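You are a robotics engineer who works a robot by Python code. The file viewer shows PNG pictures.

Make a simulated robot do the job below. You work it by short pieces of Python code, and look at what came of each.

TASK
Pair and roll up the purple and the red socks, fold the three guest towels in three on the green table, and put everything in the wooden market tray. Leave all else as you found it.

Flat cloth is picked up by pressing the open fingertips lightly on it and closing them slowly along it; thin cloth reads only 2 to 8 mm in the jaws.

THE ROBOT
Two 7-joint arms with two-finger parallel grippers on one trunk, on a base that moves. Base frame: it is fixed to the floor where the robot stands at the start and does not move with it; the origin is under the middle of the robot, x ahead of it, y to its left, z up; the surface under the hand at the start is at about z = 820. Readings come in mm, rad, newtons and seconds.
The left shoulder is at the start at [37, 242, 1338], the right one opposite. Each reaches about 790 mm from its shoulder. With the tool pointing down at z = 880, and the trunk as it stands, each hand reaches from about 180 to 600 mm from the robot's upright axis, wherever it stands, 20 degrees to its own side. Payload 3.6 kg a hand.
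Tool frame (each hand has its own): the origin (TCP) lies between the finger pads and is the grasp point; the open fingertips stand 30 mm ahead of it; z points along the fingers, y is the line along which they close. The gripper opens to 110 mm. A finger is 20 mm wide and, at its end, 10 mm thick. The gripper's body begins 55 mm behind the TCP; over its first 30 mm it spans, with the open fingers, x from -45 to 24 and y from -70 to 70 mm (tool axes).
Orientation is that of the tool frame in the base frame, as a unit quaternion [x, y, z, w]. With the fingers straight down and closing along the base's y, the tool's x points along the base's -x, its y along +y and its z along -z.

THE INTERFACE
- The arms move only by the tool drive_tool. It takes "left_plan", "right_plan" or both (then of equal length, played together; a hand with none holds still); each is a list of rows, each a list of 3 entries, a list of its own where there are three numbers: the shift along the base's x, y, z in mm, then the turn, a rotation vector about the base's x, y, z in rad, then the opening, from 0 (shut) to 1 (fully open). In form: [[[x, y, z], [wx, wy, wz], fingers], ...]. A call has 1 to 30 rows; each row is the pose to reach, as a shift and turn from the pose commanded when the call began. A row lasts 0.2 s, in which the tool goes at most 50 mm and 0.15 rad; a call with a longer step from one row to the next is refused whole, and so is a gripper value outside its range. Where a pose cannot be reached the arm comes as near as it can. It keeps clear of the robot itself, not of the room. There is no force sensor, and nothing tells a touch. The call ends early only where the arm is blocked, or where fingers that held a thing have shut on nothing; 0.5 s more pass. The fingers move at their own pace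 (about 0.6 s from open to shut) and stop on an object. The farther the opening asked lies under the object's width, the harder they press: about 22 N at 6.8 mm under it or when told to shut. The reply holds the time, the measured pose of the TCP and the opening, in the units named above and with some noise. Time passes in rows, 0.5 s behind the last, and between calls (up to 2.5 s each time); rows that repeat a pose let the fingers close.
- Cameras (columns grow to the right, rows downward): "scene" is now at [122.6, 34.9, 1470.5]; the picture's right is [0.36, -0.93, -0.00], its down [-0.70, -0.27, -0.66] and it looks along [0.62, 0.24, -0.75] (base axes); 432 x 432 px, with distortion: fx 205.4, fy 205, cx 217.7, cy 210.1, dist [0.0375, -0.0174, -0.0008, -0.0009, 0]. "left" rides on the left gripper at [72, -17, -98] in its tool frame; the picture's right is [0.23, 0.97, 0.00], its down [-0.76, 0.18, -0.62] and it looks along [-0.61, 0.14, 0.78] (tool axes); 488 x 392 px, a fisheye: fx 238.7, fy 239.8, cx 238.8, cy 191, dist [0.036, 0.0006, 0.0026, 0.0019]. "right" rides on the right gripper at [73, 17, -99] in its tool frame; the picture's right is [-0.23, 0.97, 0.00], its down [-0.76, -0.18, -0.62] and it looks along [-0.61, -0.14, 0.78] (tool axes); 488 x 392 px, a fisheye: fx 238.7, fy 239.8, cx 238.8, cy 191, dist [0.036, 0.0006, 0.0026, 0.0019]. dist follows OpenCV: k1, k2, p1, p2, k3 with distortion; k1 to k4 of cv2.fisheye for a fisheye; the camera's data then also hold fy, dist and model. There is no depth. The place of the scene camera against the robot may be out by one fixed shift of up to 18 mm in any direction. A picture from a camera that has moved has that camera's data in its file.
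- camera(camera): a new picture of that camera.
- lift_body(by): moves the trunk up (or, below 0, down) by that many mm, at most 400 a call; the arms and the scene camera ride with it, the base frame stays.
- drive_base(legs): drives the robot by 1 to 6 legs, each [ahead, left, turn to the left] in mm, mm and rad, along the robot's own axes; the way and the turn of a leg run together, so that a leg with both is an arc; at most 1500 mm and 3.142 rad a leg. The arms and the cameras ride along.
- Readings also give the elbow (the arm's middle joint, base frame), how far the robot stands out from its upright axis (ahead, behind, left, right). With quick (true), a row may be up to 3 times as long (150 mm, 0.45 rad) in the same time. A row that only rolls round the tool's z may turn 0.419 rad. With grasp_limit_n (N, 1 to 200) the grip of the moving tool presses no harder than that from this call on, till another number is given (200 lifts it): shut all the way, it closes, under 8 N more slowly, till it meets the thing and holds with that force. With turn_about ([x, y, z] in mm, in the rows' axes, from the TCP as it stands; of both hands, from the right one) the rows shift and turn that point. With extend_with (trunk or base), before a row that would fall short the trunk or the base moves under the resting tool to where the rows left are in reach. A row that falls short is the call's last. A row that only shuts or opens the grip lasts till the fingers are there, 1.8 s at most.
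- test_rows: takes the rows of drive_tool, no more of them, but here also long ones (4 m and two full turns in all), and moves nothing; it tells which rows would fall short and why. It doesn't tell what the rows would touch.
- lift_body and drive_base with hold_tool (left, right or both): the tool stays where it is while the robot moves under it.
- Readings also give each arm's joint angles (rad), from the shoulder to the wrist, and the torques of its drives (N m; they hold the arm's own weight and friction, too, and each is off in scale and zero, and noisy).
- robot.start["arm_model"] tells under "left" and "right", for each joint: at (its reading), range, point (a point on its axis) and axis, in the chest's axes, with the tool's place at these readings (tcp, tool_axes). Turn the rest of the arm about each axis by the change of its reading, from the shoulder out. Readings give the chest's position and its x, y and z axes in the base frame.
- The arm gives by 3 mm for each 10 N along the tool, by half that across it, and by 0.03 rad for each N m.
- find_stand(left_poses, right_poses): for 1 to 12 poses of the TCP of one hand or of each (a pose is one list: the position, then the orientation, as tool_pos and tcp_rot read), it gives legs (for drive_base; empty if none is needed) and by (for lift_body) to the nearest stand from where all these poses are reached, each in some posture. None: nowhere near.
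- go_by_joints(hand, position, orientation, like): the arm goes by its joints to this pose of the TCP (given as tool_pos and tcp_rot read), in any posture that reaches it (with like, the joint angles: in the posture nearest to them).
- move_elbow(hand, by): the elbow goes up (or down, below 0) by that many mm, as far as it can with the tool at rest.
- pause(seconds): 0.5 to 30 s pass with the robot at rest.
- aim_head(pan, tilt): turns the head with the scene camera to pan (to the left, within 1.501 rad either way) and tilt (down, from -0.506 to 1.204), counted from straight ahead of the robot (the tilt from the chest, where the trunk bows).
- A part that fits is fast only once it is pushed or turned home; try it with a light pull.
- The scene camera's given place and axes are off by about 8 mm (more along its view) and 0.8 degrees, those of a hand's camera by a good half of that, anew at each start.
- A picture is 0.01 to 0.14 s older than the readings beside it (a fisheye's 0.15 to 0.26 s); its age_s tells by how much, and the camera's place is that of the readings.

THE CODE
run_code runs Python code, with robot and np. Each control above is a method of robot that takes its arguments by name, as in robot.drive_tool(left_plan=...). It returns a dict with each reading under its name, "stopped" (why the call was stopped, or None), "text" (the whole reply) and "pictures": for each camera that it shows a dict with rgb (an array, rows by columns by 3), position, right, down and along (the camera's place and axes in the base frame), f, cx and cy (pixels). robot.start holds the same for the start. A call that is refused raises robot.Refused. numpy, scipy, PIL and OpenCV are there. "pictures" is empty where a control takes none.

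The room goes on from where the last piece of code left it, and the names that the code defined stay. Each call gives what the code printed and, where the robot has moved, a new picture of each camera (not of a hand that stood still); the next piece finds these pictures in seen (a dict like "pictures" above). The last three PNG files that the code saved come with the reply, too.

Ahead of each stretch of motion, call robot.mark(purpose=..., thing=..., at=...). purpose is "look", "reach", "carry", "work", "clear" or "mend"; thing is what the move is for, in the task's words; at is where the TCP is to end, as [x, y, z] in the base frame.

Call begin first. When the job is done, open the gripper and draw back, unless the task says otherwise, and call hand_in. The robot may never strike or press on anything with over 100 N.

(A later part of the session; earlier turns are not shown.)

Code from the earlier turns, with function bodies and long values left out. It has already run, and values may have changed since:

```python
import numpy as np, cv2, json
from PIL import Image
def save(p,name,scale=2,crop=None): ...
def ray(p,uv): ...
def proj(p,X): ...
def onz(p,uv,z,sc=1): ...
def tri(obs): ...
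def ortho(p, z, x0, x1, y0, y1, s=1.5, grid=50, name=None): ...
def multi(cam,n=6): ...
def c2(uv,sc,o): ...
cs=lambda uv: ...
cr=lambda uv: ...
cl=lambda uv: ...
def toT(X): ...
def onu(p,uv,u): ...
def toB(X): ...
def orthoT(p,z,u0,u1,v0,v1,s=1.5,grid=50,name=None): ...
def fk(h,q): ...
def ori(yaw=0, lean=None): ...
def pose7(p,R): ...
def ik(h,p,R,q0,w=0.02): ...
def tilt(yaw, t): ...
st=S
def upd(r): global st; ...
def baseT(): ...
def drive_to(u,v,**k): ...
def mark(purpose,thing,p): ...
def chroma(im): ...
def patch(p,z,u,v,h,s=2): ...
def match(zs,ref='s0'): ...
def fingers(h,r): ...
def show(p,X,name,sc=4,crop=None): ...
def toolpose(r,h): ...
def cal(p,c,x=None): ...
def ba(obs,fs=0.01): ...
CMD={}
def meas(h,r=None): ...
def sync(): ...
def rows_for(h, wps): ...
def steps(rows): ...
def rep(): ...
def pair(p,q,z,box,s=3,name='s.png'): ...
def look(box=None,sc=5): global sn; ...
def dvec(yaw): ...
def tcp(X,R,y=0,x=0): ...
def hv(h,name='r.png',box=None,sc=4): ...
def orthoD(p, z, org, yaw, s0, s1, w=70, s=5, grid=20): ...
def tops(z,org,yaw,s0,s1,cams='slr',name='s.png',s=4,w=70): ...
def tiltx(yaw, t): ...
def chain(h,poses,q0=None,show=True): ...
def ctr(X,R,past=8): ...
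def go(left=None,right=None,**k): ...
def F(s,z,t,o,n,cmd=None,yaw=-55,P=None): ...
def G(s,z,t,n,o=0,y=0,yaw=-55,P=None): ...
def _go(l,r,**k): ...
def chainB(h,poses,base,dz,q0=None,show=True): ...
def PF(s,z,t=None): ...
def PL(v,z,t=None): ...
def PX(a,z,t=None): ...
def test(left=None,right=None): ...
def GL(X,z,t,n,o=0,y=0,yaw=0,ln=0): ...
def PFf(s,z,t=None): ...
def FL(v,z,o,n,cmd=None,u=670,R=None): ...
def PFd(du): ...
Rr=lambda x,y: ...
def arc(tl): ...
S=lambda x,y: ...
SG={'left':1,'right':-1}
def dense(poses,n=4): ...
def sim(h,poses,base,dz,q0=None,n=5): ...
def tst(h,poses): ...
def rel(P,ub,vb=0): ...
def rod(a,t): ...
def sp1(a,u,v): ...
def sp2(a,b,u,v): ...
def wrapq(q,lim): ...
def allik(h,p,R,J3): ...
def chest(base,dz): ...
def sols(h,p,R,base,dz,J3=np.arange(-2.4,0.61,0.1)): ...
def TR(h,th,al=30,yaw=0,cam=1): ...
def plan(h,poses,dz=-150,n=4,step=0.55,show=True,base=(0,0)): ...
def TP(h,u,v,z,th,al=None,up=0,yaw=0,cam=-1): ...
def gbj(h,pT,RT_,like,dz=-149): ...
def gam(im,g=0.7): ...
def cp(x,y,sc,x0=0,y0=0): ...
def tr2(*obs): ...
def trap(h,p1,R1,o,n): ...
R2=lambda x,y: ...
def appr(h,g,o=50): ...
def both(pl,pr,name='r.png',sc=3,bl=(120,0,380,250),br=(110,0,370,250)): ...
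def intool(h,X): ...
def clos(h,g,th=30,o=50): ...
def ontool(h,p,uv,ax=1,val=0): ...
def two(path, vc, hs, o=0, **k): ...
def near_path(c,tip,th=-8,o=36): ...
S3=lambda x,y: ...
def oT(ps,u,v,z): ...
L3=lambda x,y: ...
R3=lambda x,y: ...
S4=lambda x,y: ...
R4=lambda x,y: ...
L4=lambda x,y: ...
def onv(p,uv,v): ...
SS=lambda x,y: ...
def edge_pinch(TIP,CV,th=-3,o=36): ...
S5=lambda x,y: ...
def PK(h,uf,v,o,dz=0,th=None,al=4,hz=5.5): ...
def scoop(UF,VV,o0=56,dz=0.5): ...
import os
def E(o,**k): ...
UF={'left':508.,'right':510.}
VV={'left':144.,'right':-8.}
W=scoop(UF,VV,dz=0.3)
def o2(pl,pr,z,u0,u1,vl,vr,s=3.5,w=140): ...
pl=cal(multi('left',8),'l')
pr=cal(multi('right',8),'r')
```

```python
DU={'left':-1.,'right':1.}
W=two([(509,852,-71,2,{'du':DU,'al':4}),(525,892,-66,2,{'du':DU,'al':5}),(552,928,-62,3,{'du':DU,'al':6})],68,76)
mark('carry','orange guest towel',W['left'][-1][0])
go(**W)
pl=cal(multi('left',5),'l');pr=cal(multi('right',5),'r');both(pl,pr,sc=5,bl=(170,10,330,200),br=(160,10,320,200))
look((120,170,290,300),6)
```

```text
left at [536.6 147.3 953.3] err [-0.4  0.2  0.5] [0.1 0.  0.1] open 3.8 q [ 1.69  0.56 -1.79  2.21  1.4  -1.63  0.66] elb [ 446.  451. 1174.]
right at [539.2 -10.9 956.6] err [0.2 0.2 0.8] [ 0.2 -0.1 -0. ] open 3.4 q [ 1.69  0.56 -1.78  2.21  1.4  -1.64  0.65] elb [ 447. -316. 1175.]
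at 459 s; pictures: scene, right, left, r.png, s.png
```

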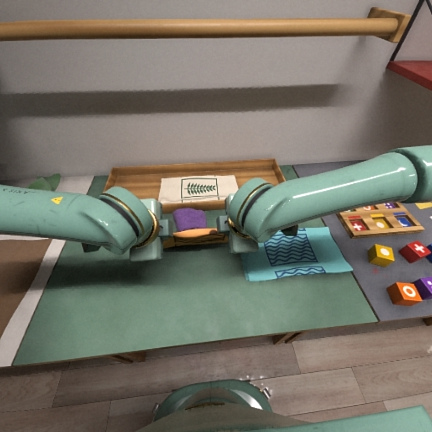

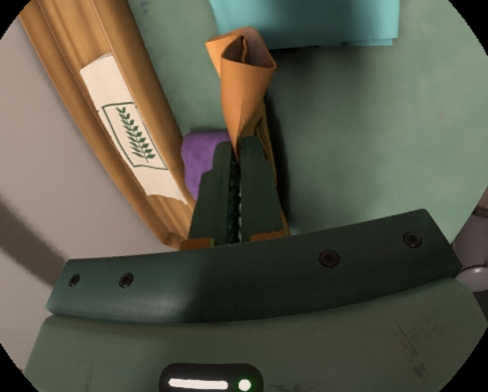

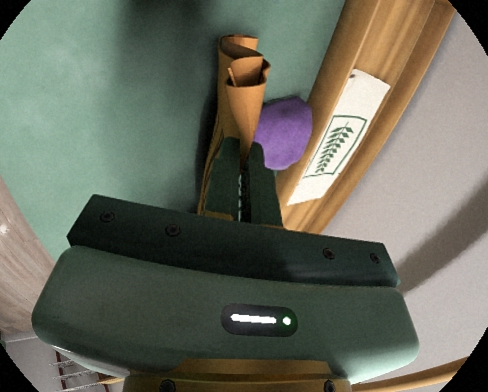

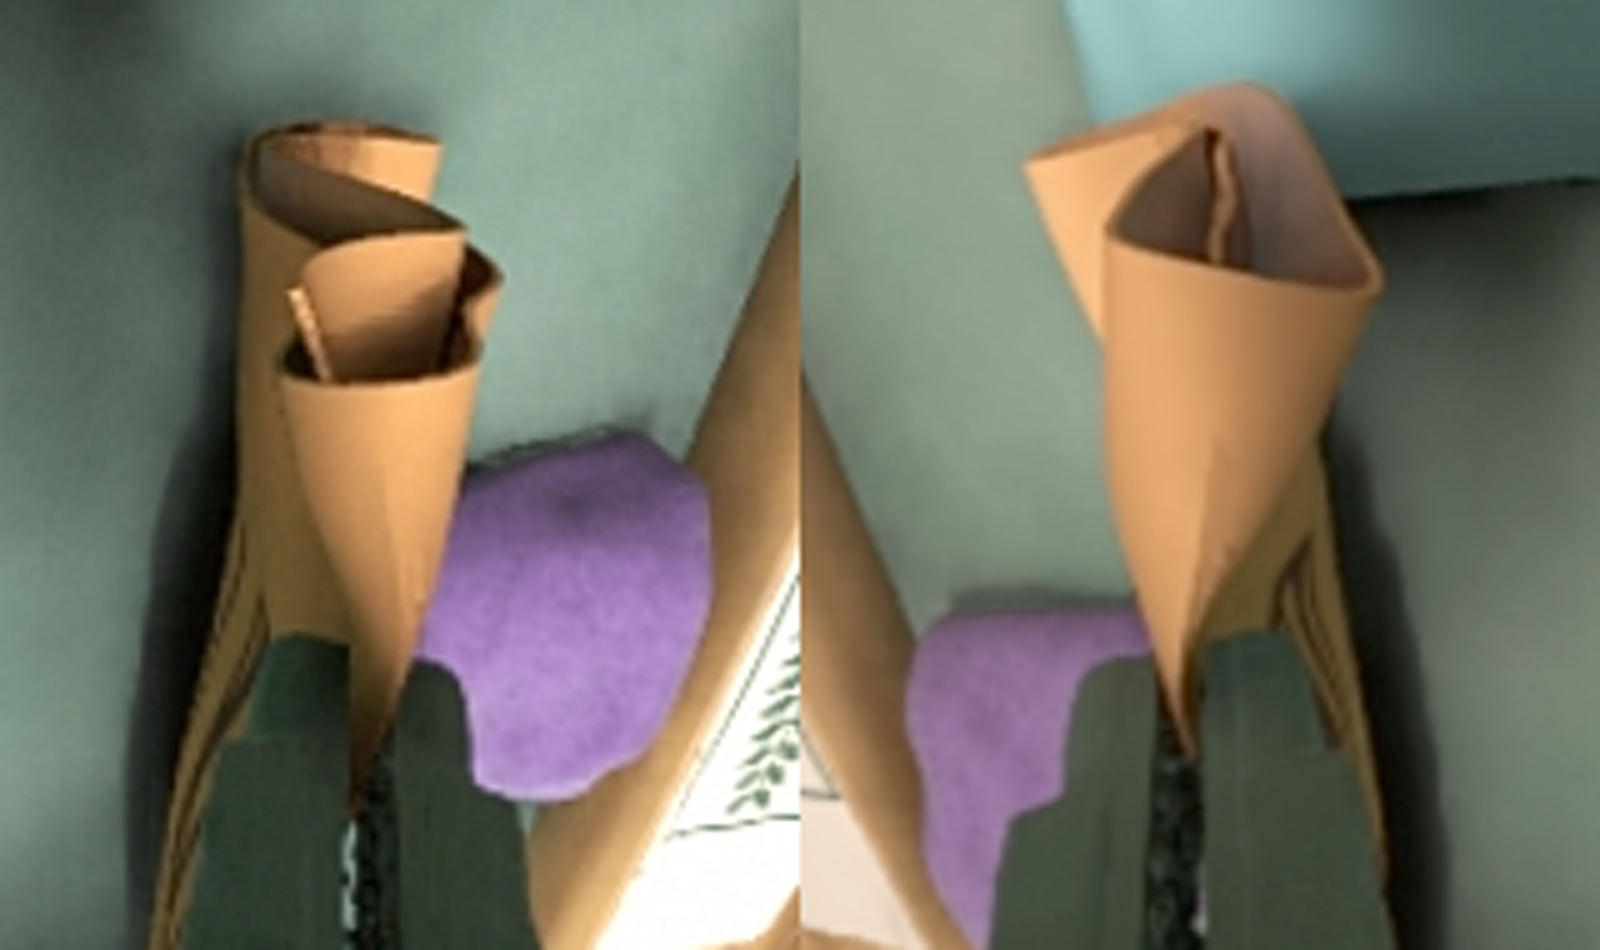

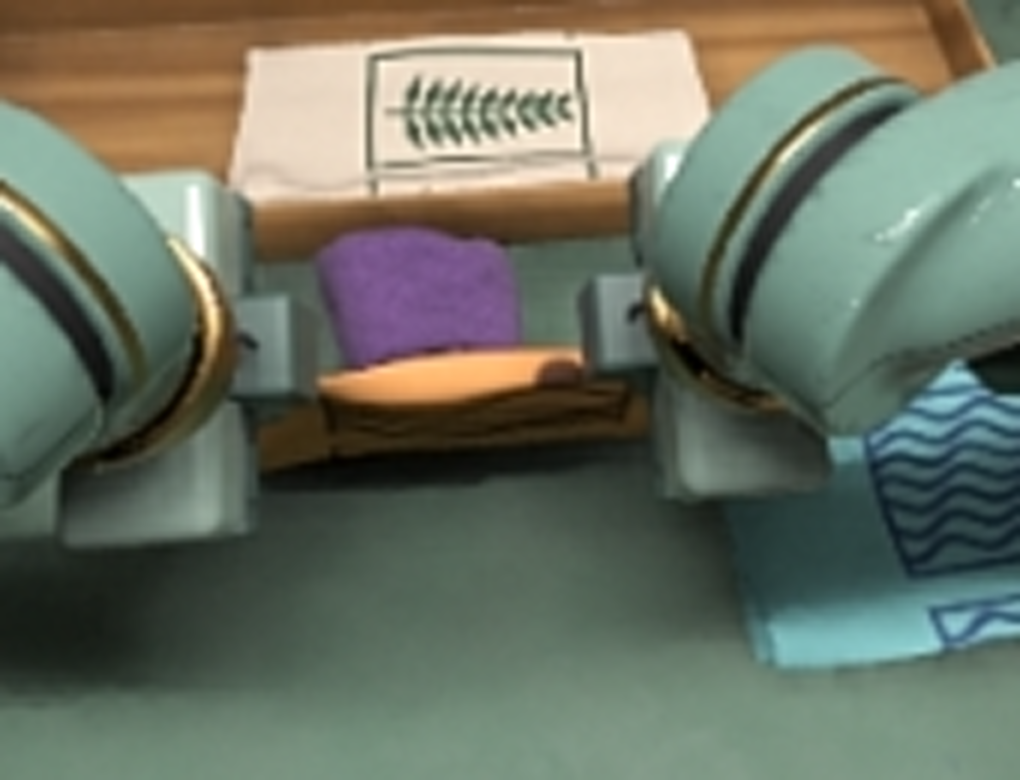

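```python
W=two([(568,975,-58,2,{'du':DU,'al':8}),(590,1015,-55,2,{'du':DU,'al':10}),(640,1025,-53,3,{'du':DU,'al':10})],66,76)
mark('carry','orange guest towel',W['left'][-1][0])
go(**W)
pl=cal(multi('left',5),'l');pr=cal(multi('right',5),'r');both(pl,pr,sc=4.5,bl=(150,0,330,200),br=(160,0,340,200))
look((120,120,290,260),6)
```

```text
left at [ 621.6  147.  1047. ] err [ 0.4 -0.2 -0.1] [-0.   0.1  0.1] open 3.8 q [ 1.79  0.6  -1.63  2.04  1.44 -1.52  0.35] elb [ 440.  462. 1207.]
right at [ 623.4  -15.4 1051.2] err [ 0.2 -0.2  1.1] [0.2 0.  0.3] open 3.4 q [ 1.79  0.61 -1.62  2.04  1.45 -1.52  0.34] elb [ 438. -329. 1208.]
at 463 s; pictures: scene, right, left, r.png, s.png
```

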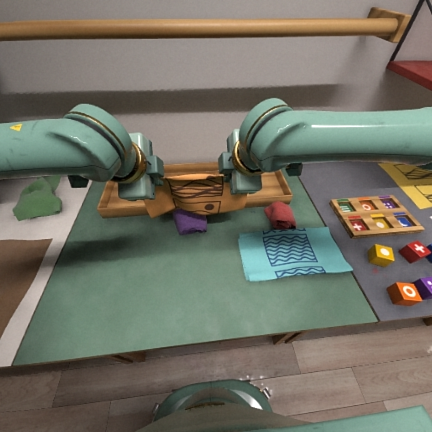

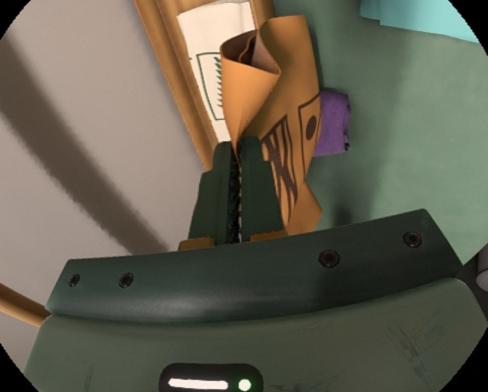

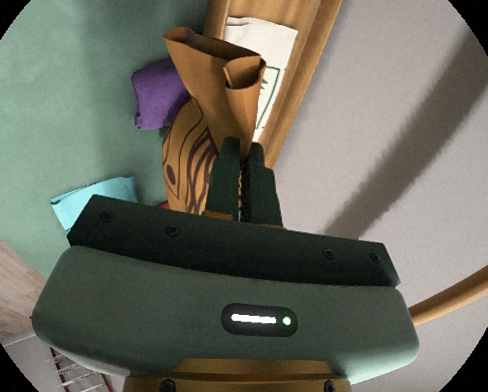

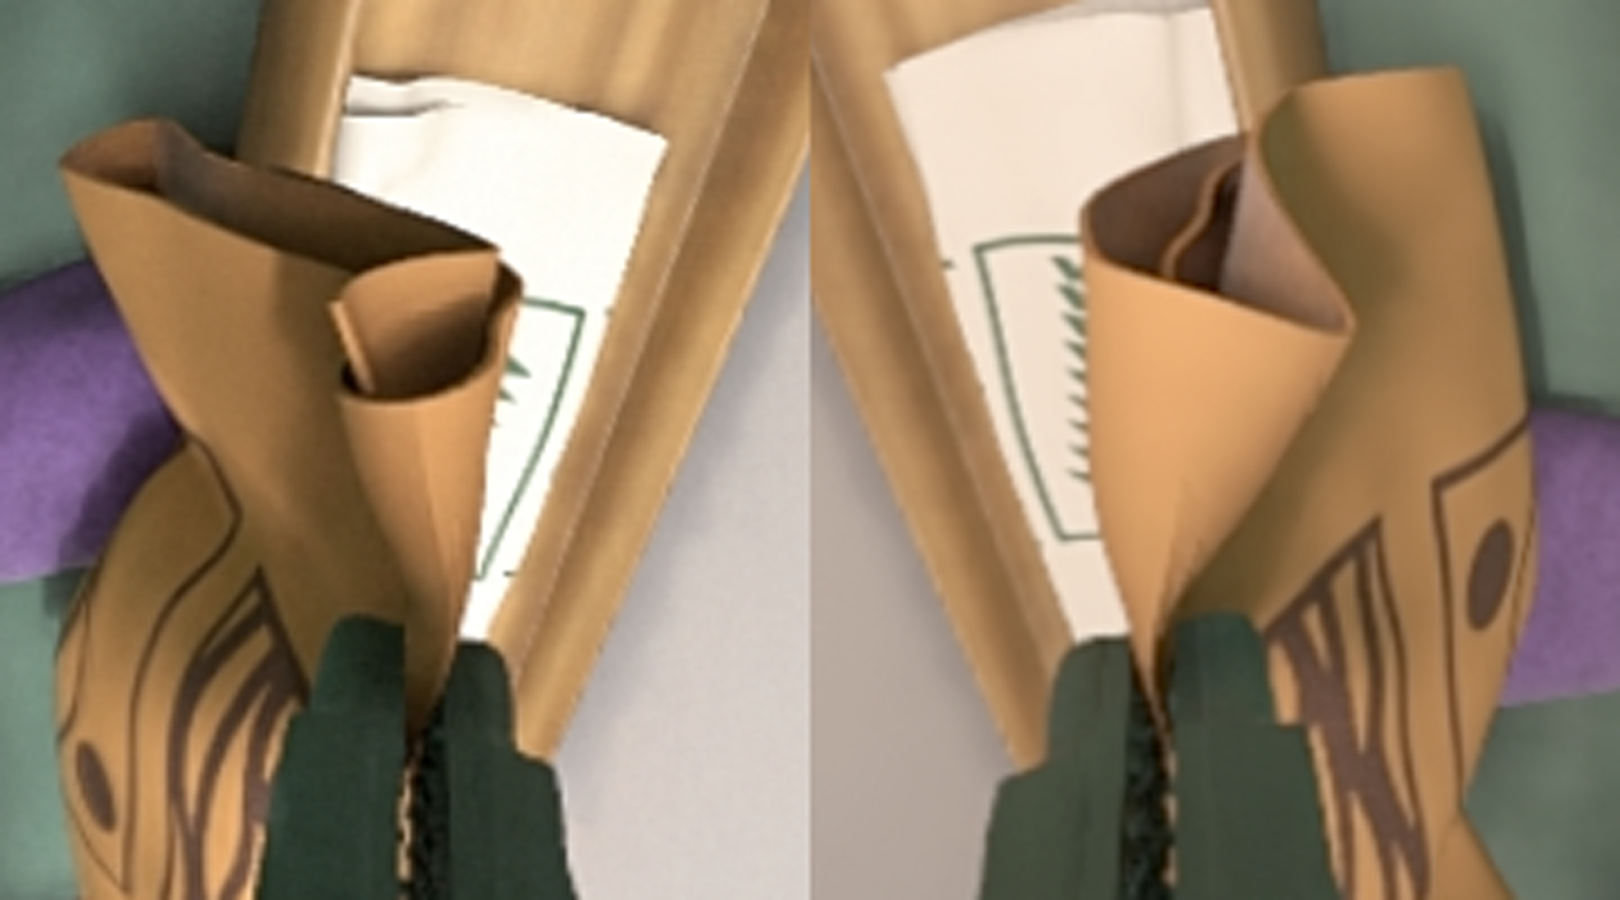

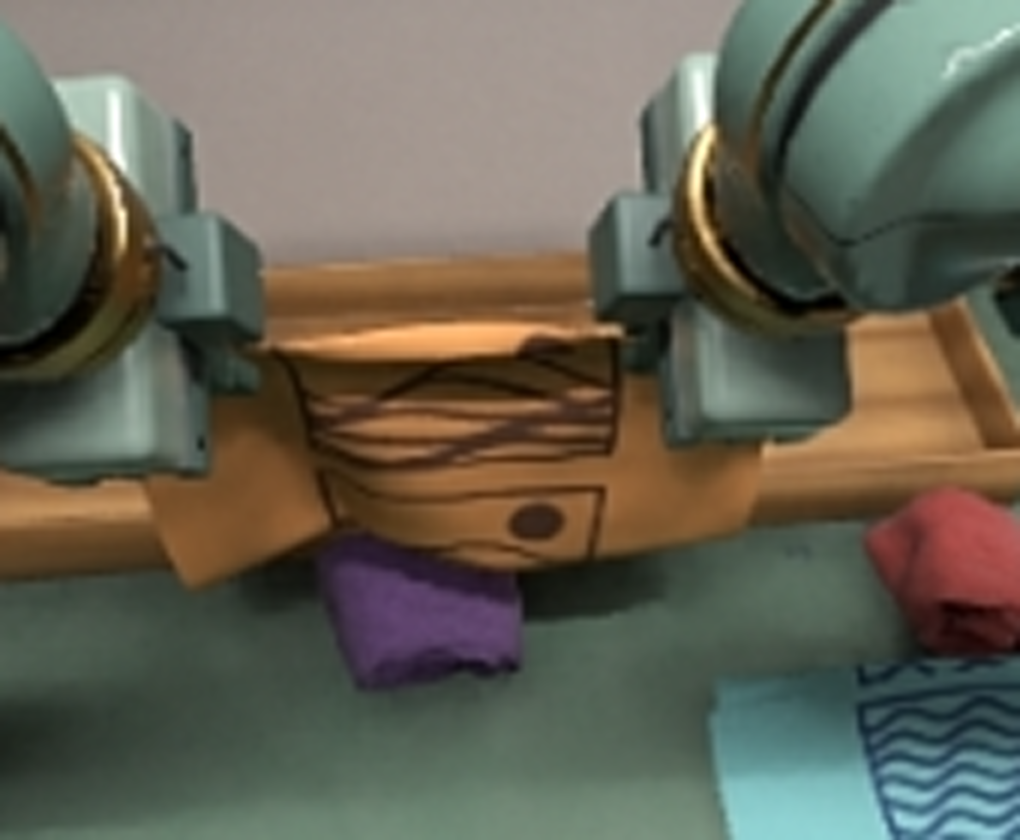

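```python
sn=multi('scene',6);ps=cal(sn,'s');save(gam(sn['rgb'][160:245,135:265],0.7),'s.png',10)
pl=cal(multi('left',6),'l');pr=cal(multi('right',6),'r');both(pl,pr,sc=4,bl=(130,0,320,240),br=(170,0,360,240))
print('L corner',tr2((ps,cp(195,588,6,120,120)),(pl,cp(62,163,4.5,150,0))))
print('L corner',tr2((ps,cp(195,588,6,120,120)),(pr,(321,216))))
print('R corner',tr2((ps,cp(745,530,6,120,120)),(pr,cp(1462-810,70,4.5,160,0))))
print('sun',tr2((ps,cp(537,521,6,120,120)),(pr,cp(1491-810,573,4.5,160,0)),(pl,cp(97,787,4.5,150,0))))
```

```text
L corner (array([624., 184., 908.]), [0.3, 0.3])
L corner (array([623., 184., 918.]), [5.8, 5.8])
R corner (array([643., -64., 907.]), [4.4, 4.4])
sun (array([634.,  32., 931.]), [2.0, 4.5, 2.6])
at 463 s; pictures: s.png, r.png
```

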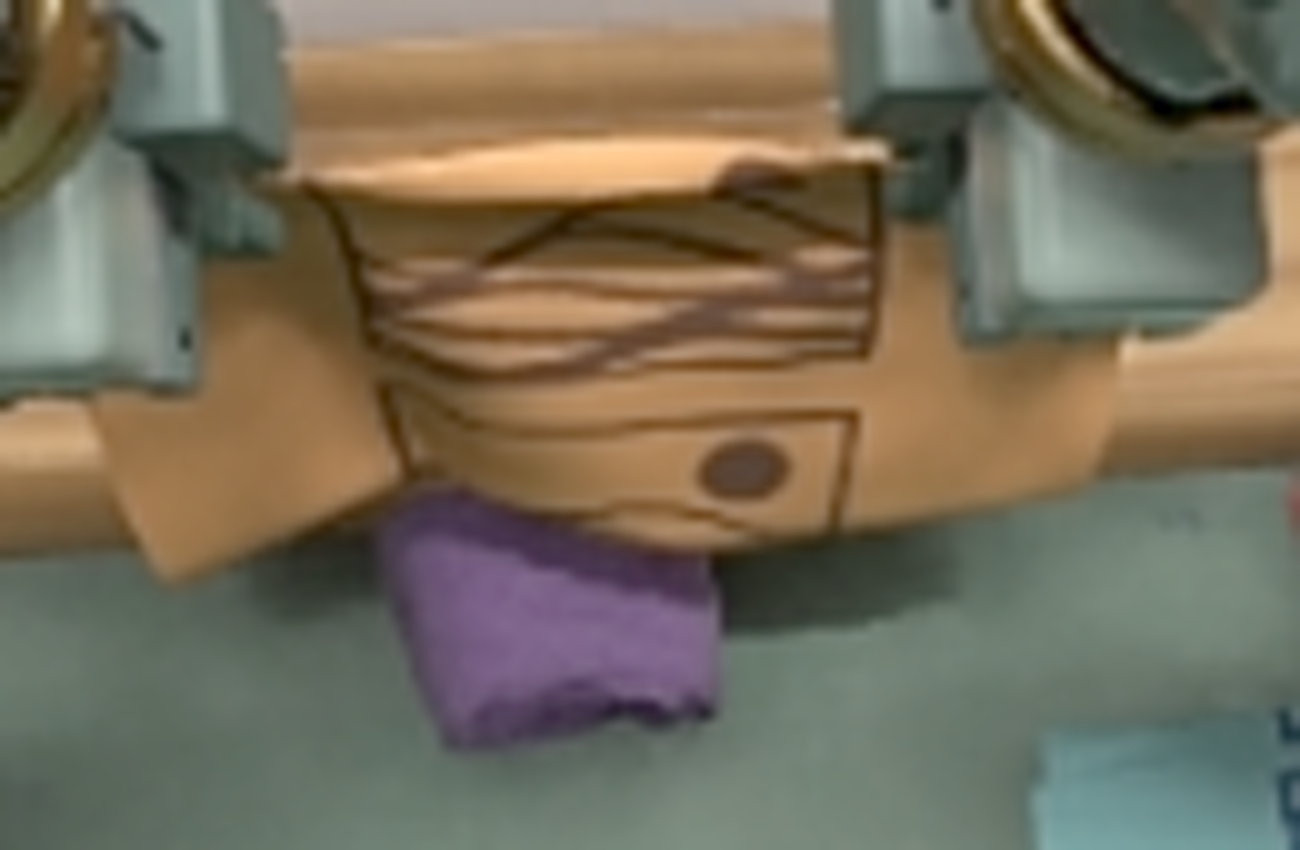

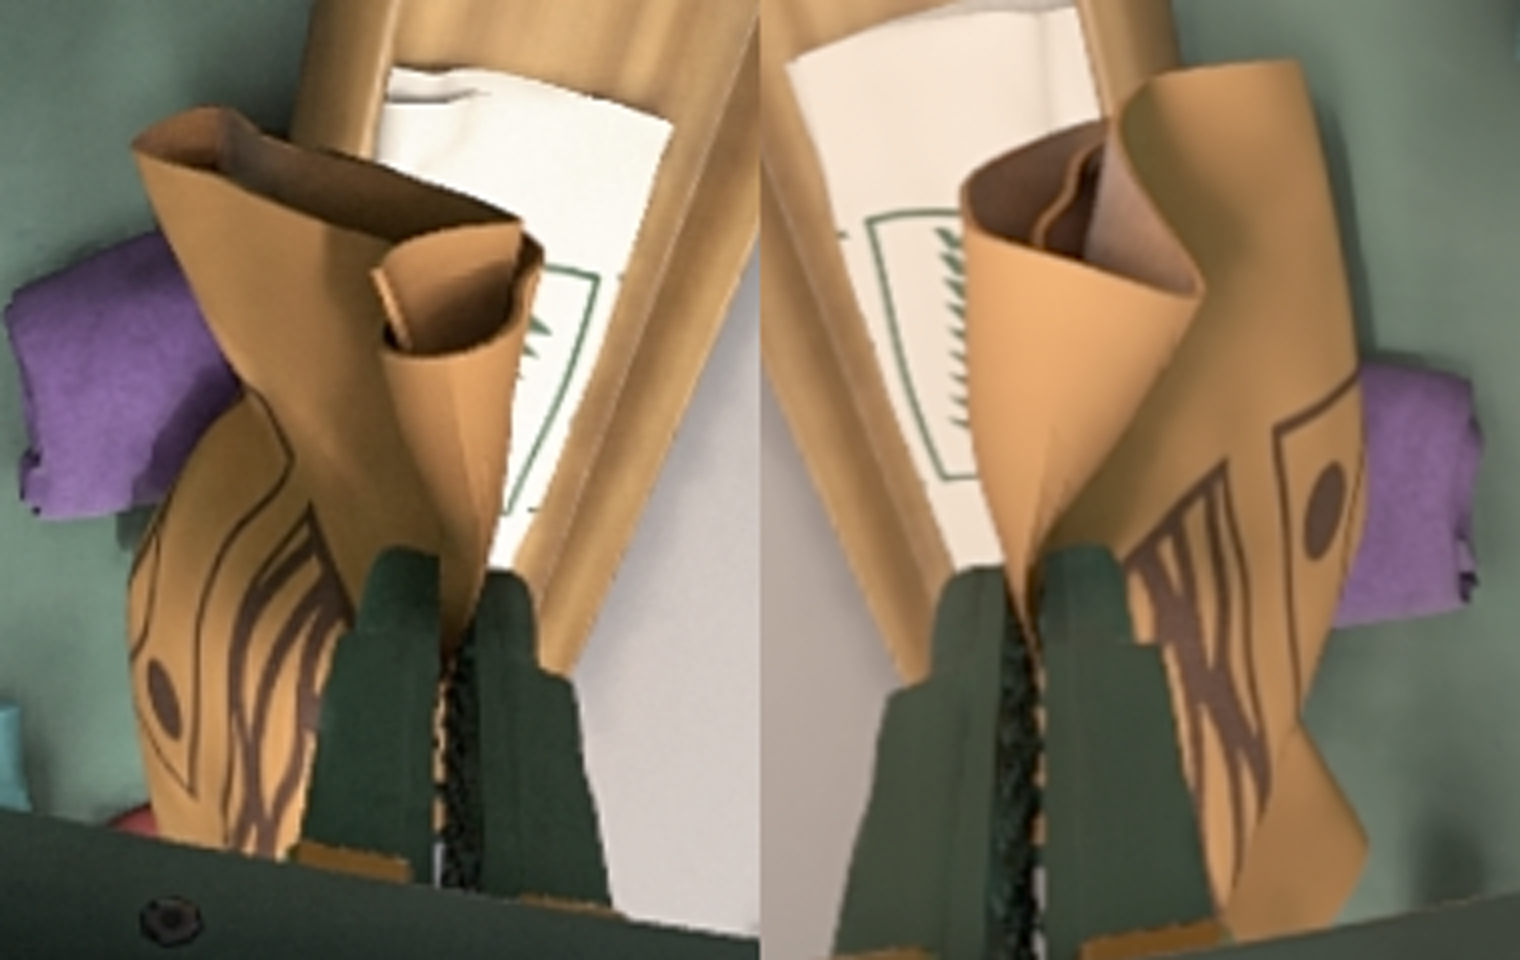

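```python
DU={'left':-3.,'right':3.}
e={'du':DU,'al':2}
W=two([(665,1025,-52,1,{'du':DU,'al':8}),(740,1020,-50,2,{'du':DU,'al':4}),(835,1003,-45,3,e),(878,985,-42,3,e),(888,963,-42,3,e),(872,951,-44,2,e),(848,932,-48,3,e)],62,76)
test(**W)
mark('carry','orange guest towel',W['left'][-1][0])
go(**W)
pl=cal(multi('left',3),'l');pr=cal(multi('right',3),'r');both(pl,pr,sc=3.2,bl=(120,0,370,240),br=(110,0,360,240))
look((120,120,290,240),6)
```

```text
every row is in reach
left at [824.4 139.1 952. ] err [-0.6  0.  -0.8] [ 0.3 -0.2  0. ] open 3.8 q [ 1.57  0.15 -1.64  0.94  1.19 -1.08 -0.25] elb [ 476.  327. 1141.]
right at [830.4 -14.3 956. ] err [-0.6  0.7  0.2] [ 0.1 -0.3  0.1] open 3.4 q [ 1.57  0.17 -1.63  0.92  1.2  -1.06 -0.28] elb [ 476. -197. 1142.]
at 467 s; pictures: scene, right, left, r.png, s.png
```

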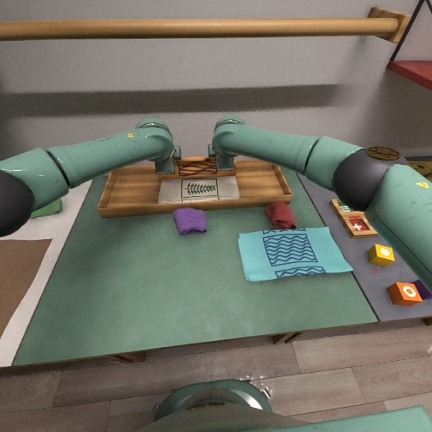

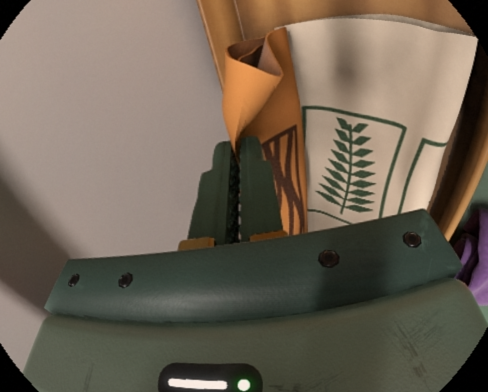

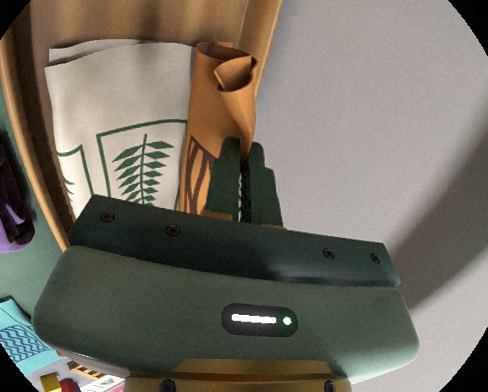

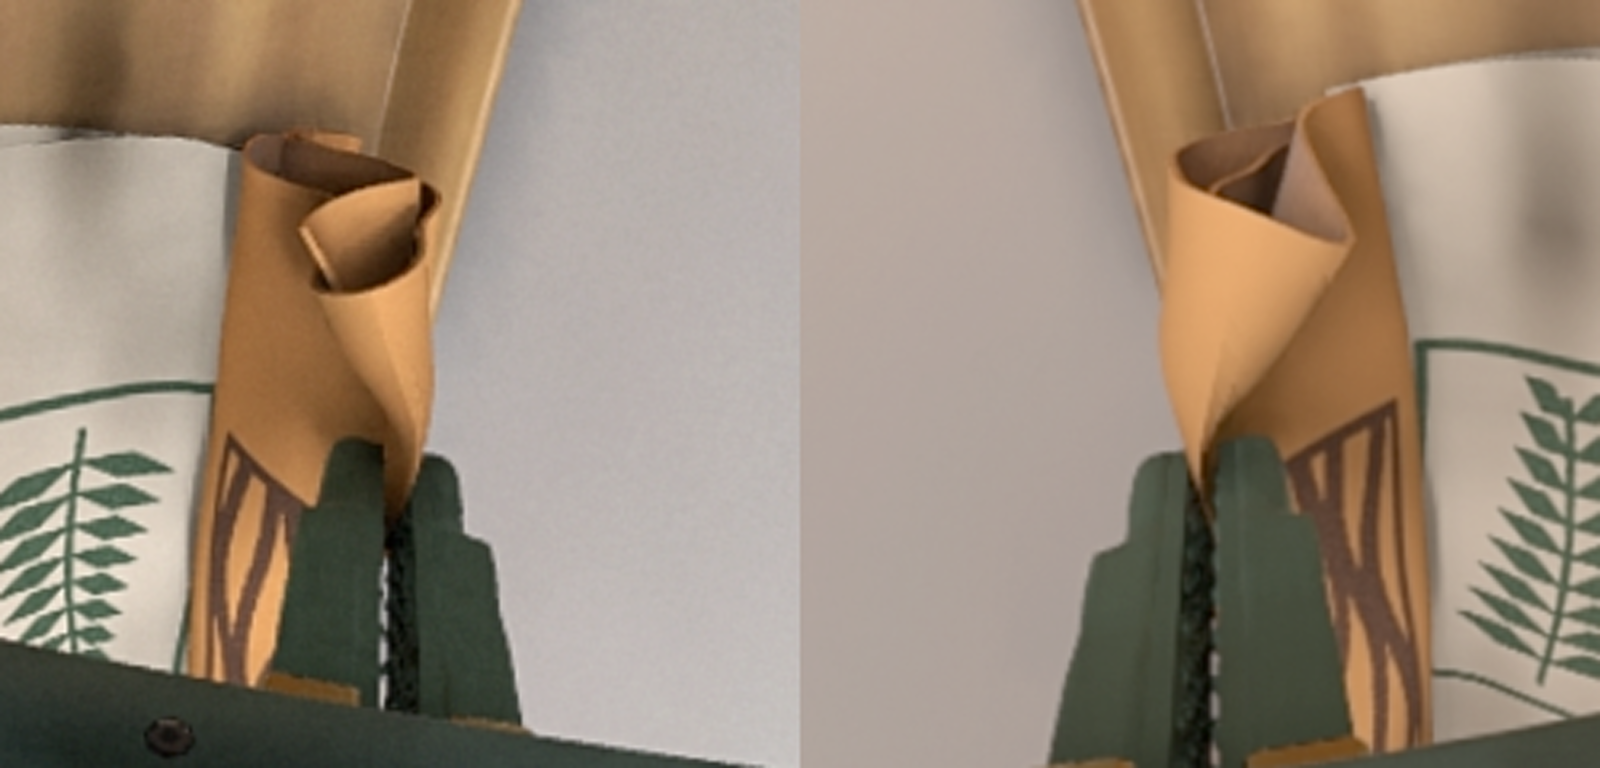

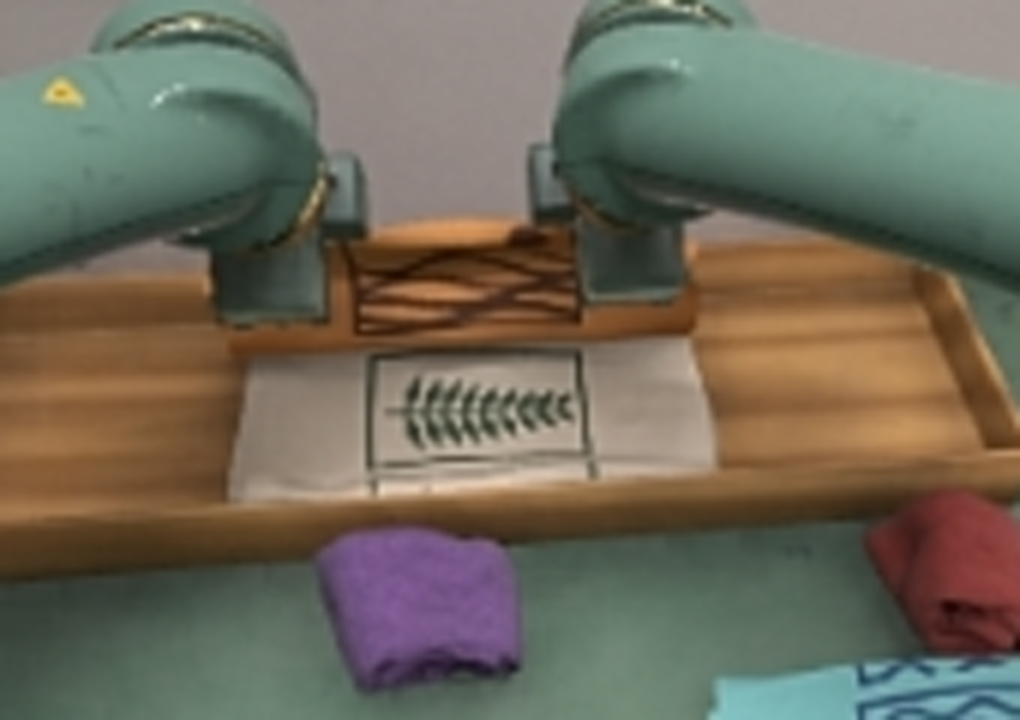

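```python
W=two([(820,908,-52,2,e),(792,882,-56,2,e),(768,860,-60,3,e)],62,76)
mark('carry','orange guest towel',W['left'][-1][0])
go(**W)
pl=cal(multi('left',3),'l');pr=cal(multi('right',3),'r');both(pl,pr,sc=2.8,bl=(130,0,420,240),br=(60,0,350,240))
o2(pl,pr,842,700,930,100,20)
```

```text
left at [750.1 139.3 884.6] err [0.1 0.3 0.1] [ 0.  -0.2 -0.3] open 3.8 q [ 1.49  0.25 -1.66  1.18  1.29 -1.24 -0.12] elb [ 468.  358. 1115.]
right at [755.4 -14.6 888.1] err [-0.6  0.4  0.6] [-0.1 -0.1 -0.1] open 3.4 q [ 1.49  0.26 -1.65  1.17  1.31 -1.23 -0.14] elb [ 468. -228. 1117.]
at 469 s; pictures: scene, right, left, r.png, o.png
```

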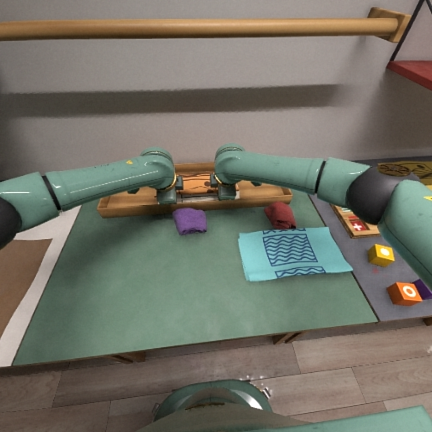

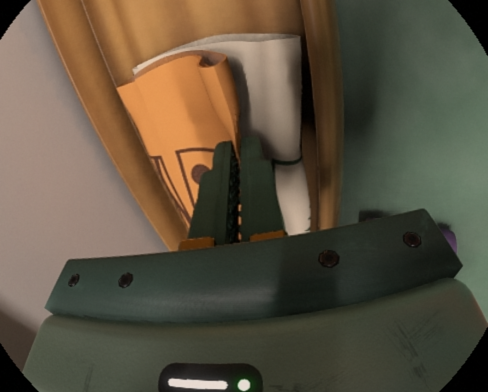

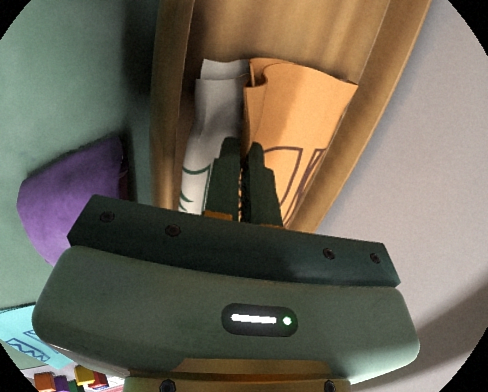

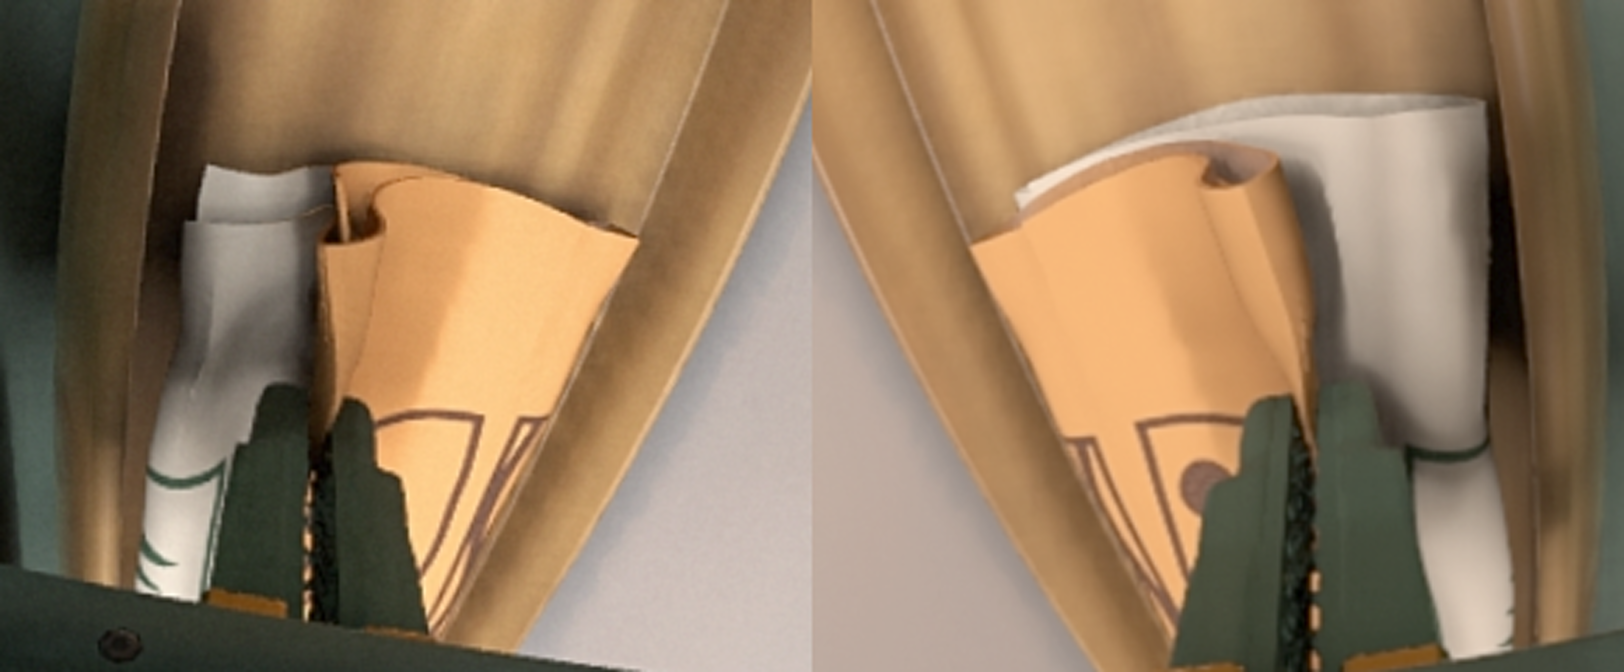

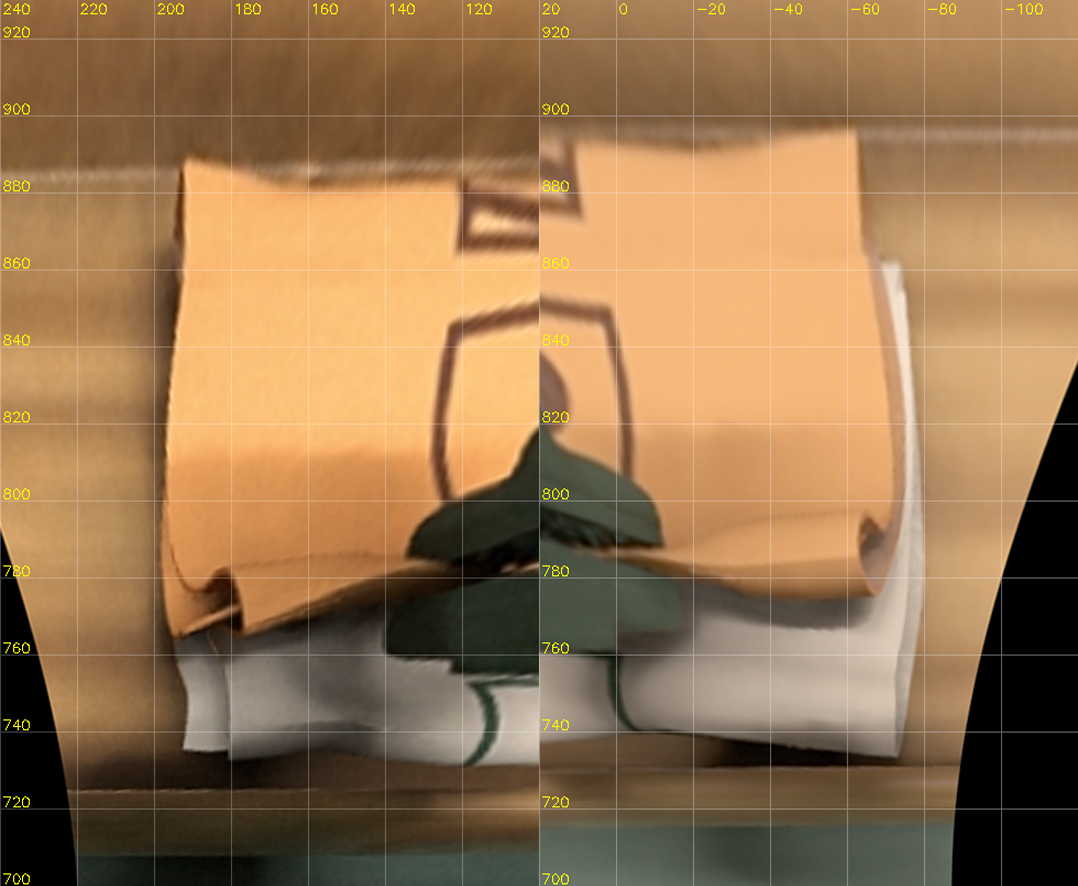

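```python
W=two([(754,858,-62,2,e)],62,76)
mark('carry','orange guest towel',W['left'][-1][0]);go(**W,quiet=True)
def E(o,**k): return dict({'du':DU,'al':3,'o':o,'up':0},**k)
W=two([(754,860,-63,2,E(16)),(748,878,-64,2,E(22)),(728,908,-66,2,E(32)),(690,945,-69,3,E(44))],62,77)
mark('clear','orange guest towel',W['left'][-1][0])
go(**W)
pl=cal(multi('left',3),'l');pr=cal(multi('right',3),'r');both(pl,pr,sc=2.8,bl=(130,0,420,240),br=(60,0,350,240))
look((120,120,370,300),5)
```

```text
left at [675.6 140.7 971.3] err [-0.7  0.2 -0.2] [ 0.1 -0.2 -0.1] open 44.4 q [ 1.67  0.39 -1.64  1.55  1.66 -1.55  0.09] elb [ 466.  402. 1174.]
right at [681.9 -16.7 975.4] err [-0.4 -0.1  0.9] [-0.2 -0.1  0.1] open 43.9 q [ 1.68  0.41 -1.63  1.54  1.67 -1.55  0.06] elb [ 464. -273. 1176.]
at 472 s; pictures: scene, right, left, r.png, s.png
```

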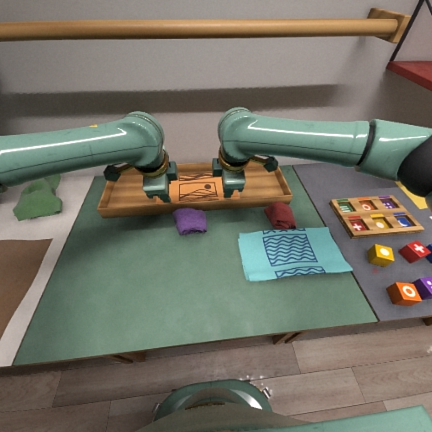

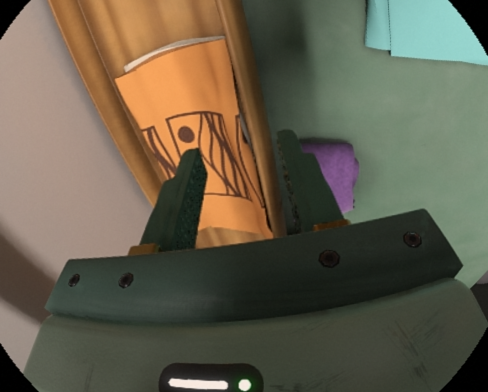

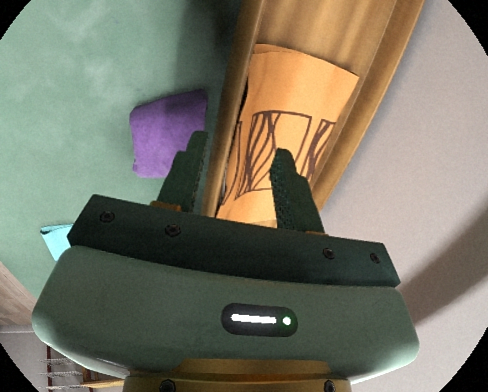

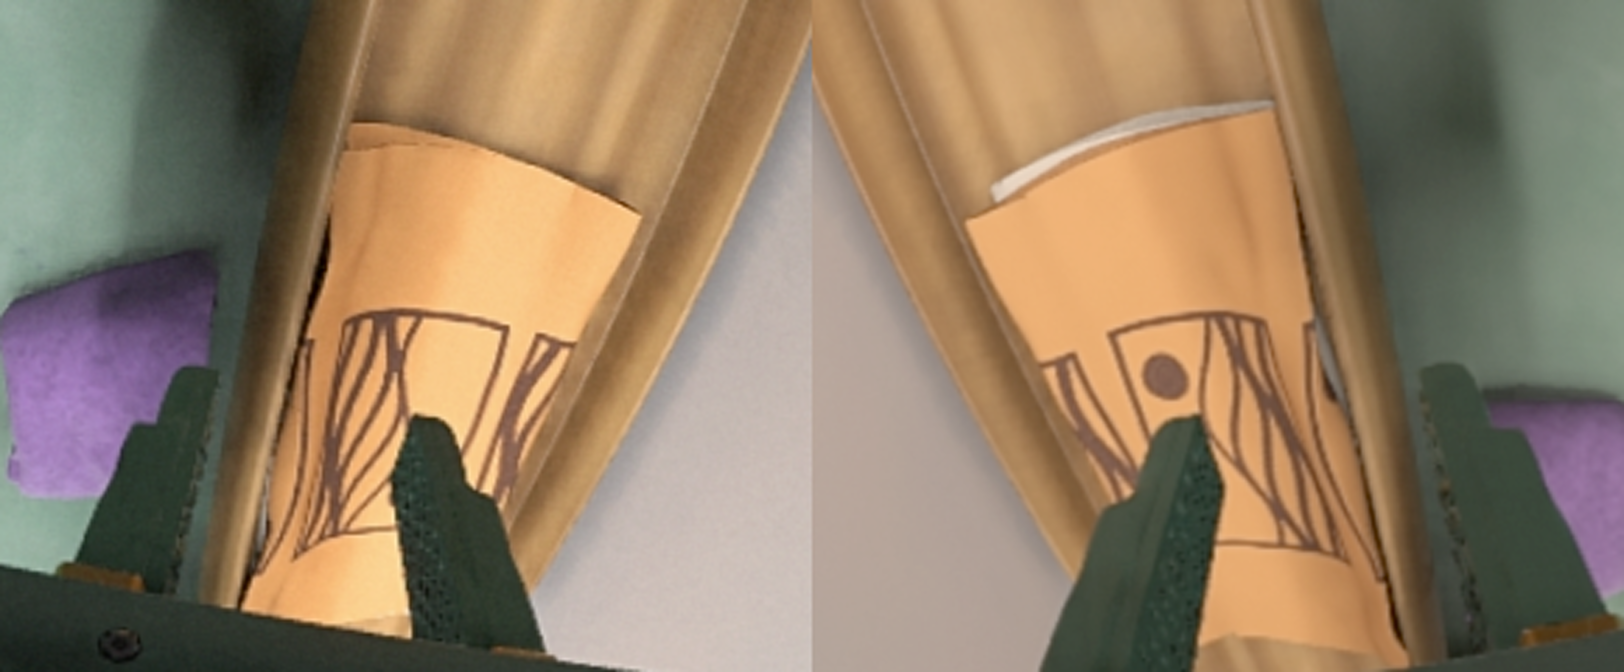

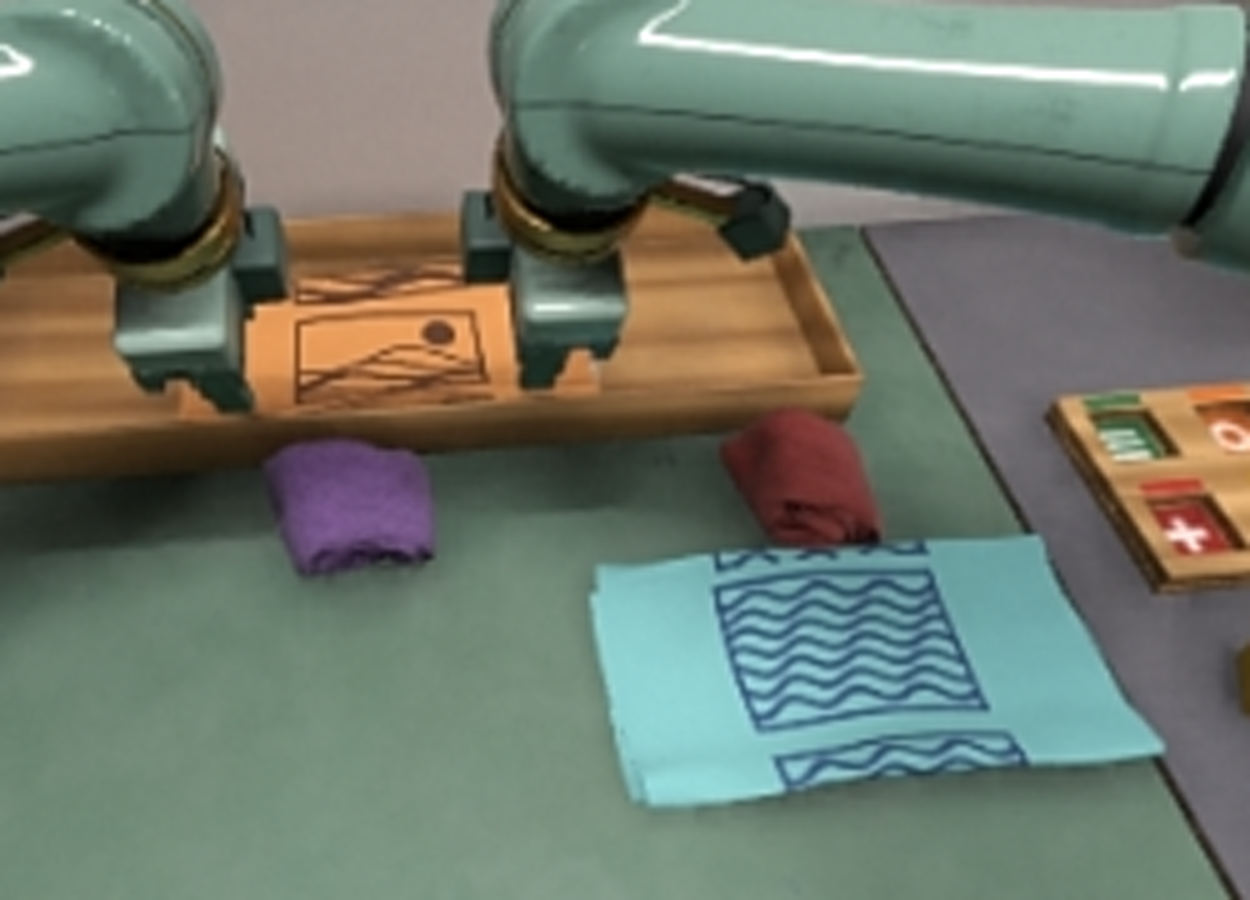

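```python
ps=cal(sn,'s');orthoT(ps,826,420,720,-380,-20,3.0,20,'s.png')
b=baseT()[0]
for h in SG:
    v=-192+SG[h]*77
    P=[CMD[h],TP(h,560,v+60,930,-78,al=4),TP(h,485,v,850,-85,al=4),TP(h,485,v,822,-85,al=4),TP(h,510,v,823,-72,al=4),TP(h,555,v,920,-62,al=4),TP(h,585,v+30,1020,-55,al=3),TP(h,720,v+200,1030,-50,al=3),TP(h,880,v+254,985,-42,al=3)]
    plan(h,P,base=b);print(tst(h,P[1:]))
```

```text
left no ik at 1.0
left hand would fall short: row 1, 2, 6, 7, 8 (row 1: the arm would meet the other arm; short by 80.0 mm and 0.052 rad; another posture of the arm reaches the last pose; with extend_with the robot looks for a place from which the rows are in reach)
right cost 1.04 min margin 0.54
   [682. -17. 974.] [ 1.8   0.4  -1.8   1.55  1.72 -1.4   0.05] [ 467. -270. 1205.] 0.77
   [ 554. -211.  959.] [ 1.79  1.12 -1.8   2.1   1.8  -1.47 -0.14] [ 331. -443. 1191.] 0.77
   [ 482. -271.  880.] [ 1.54  1.34 -1.8   2.15  1.68 -1.36 -0.32] [ 266. -472. 1163.] 0.77
   [ 482. -271.  852.] [ 1.46  1.31 -1.8   2.11  1.59 -1.29 -0.34] [ 273. -469. 1152.] 0.77
   [ 501. -271.  851.] [ 1.41  1.35 -1.8   2.17  1.25 -1.1  -0.26] [ 258. -473. 1151.] 0.77
   [ 541. -271.  946.] [ 1.68  1.41 -1.8   2.25  1.35 -1.19 -0.26] [ 246. -478. 1177.] 0.77
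   [ 568. -241. 1045.] [ 1.97  1.33 -1.8   2.3   1.52 -1.38 -0.12] [ 271. -470. 1206.] 0.77
   [ 701.  -71. 1053.] [ 1.92  0.61 -1.8   1.8   1.42 -1.35  0.14] [ 437. -330. 1235.] 0.77
   [ 858.  -17. 1005.] [ 1.71  0.14 -1.8   0.86  1.28 -0.92 -0.3 ] [ 482. -190. 1178.] 0.54
every row is in reach
at 472 s; pictures: scene, s.png
```

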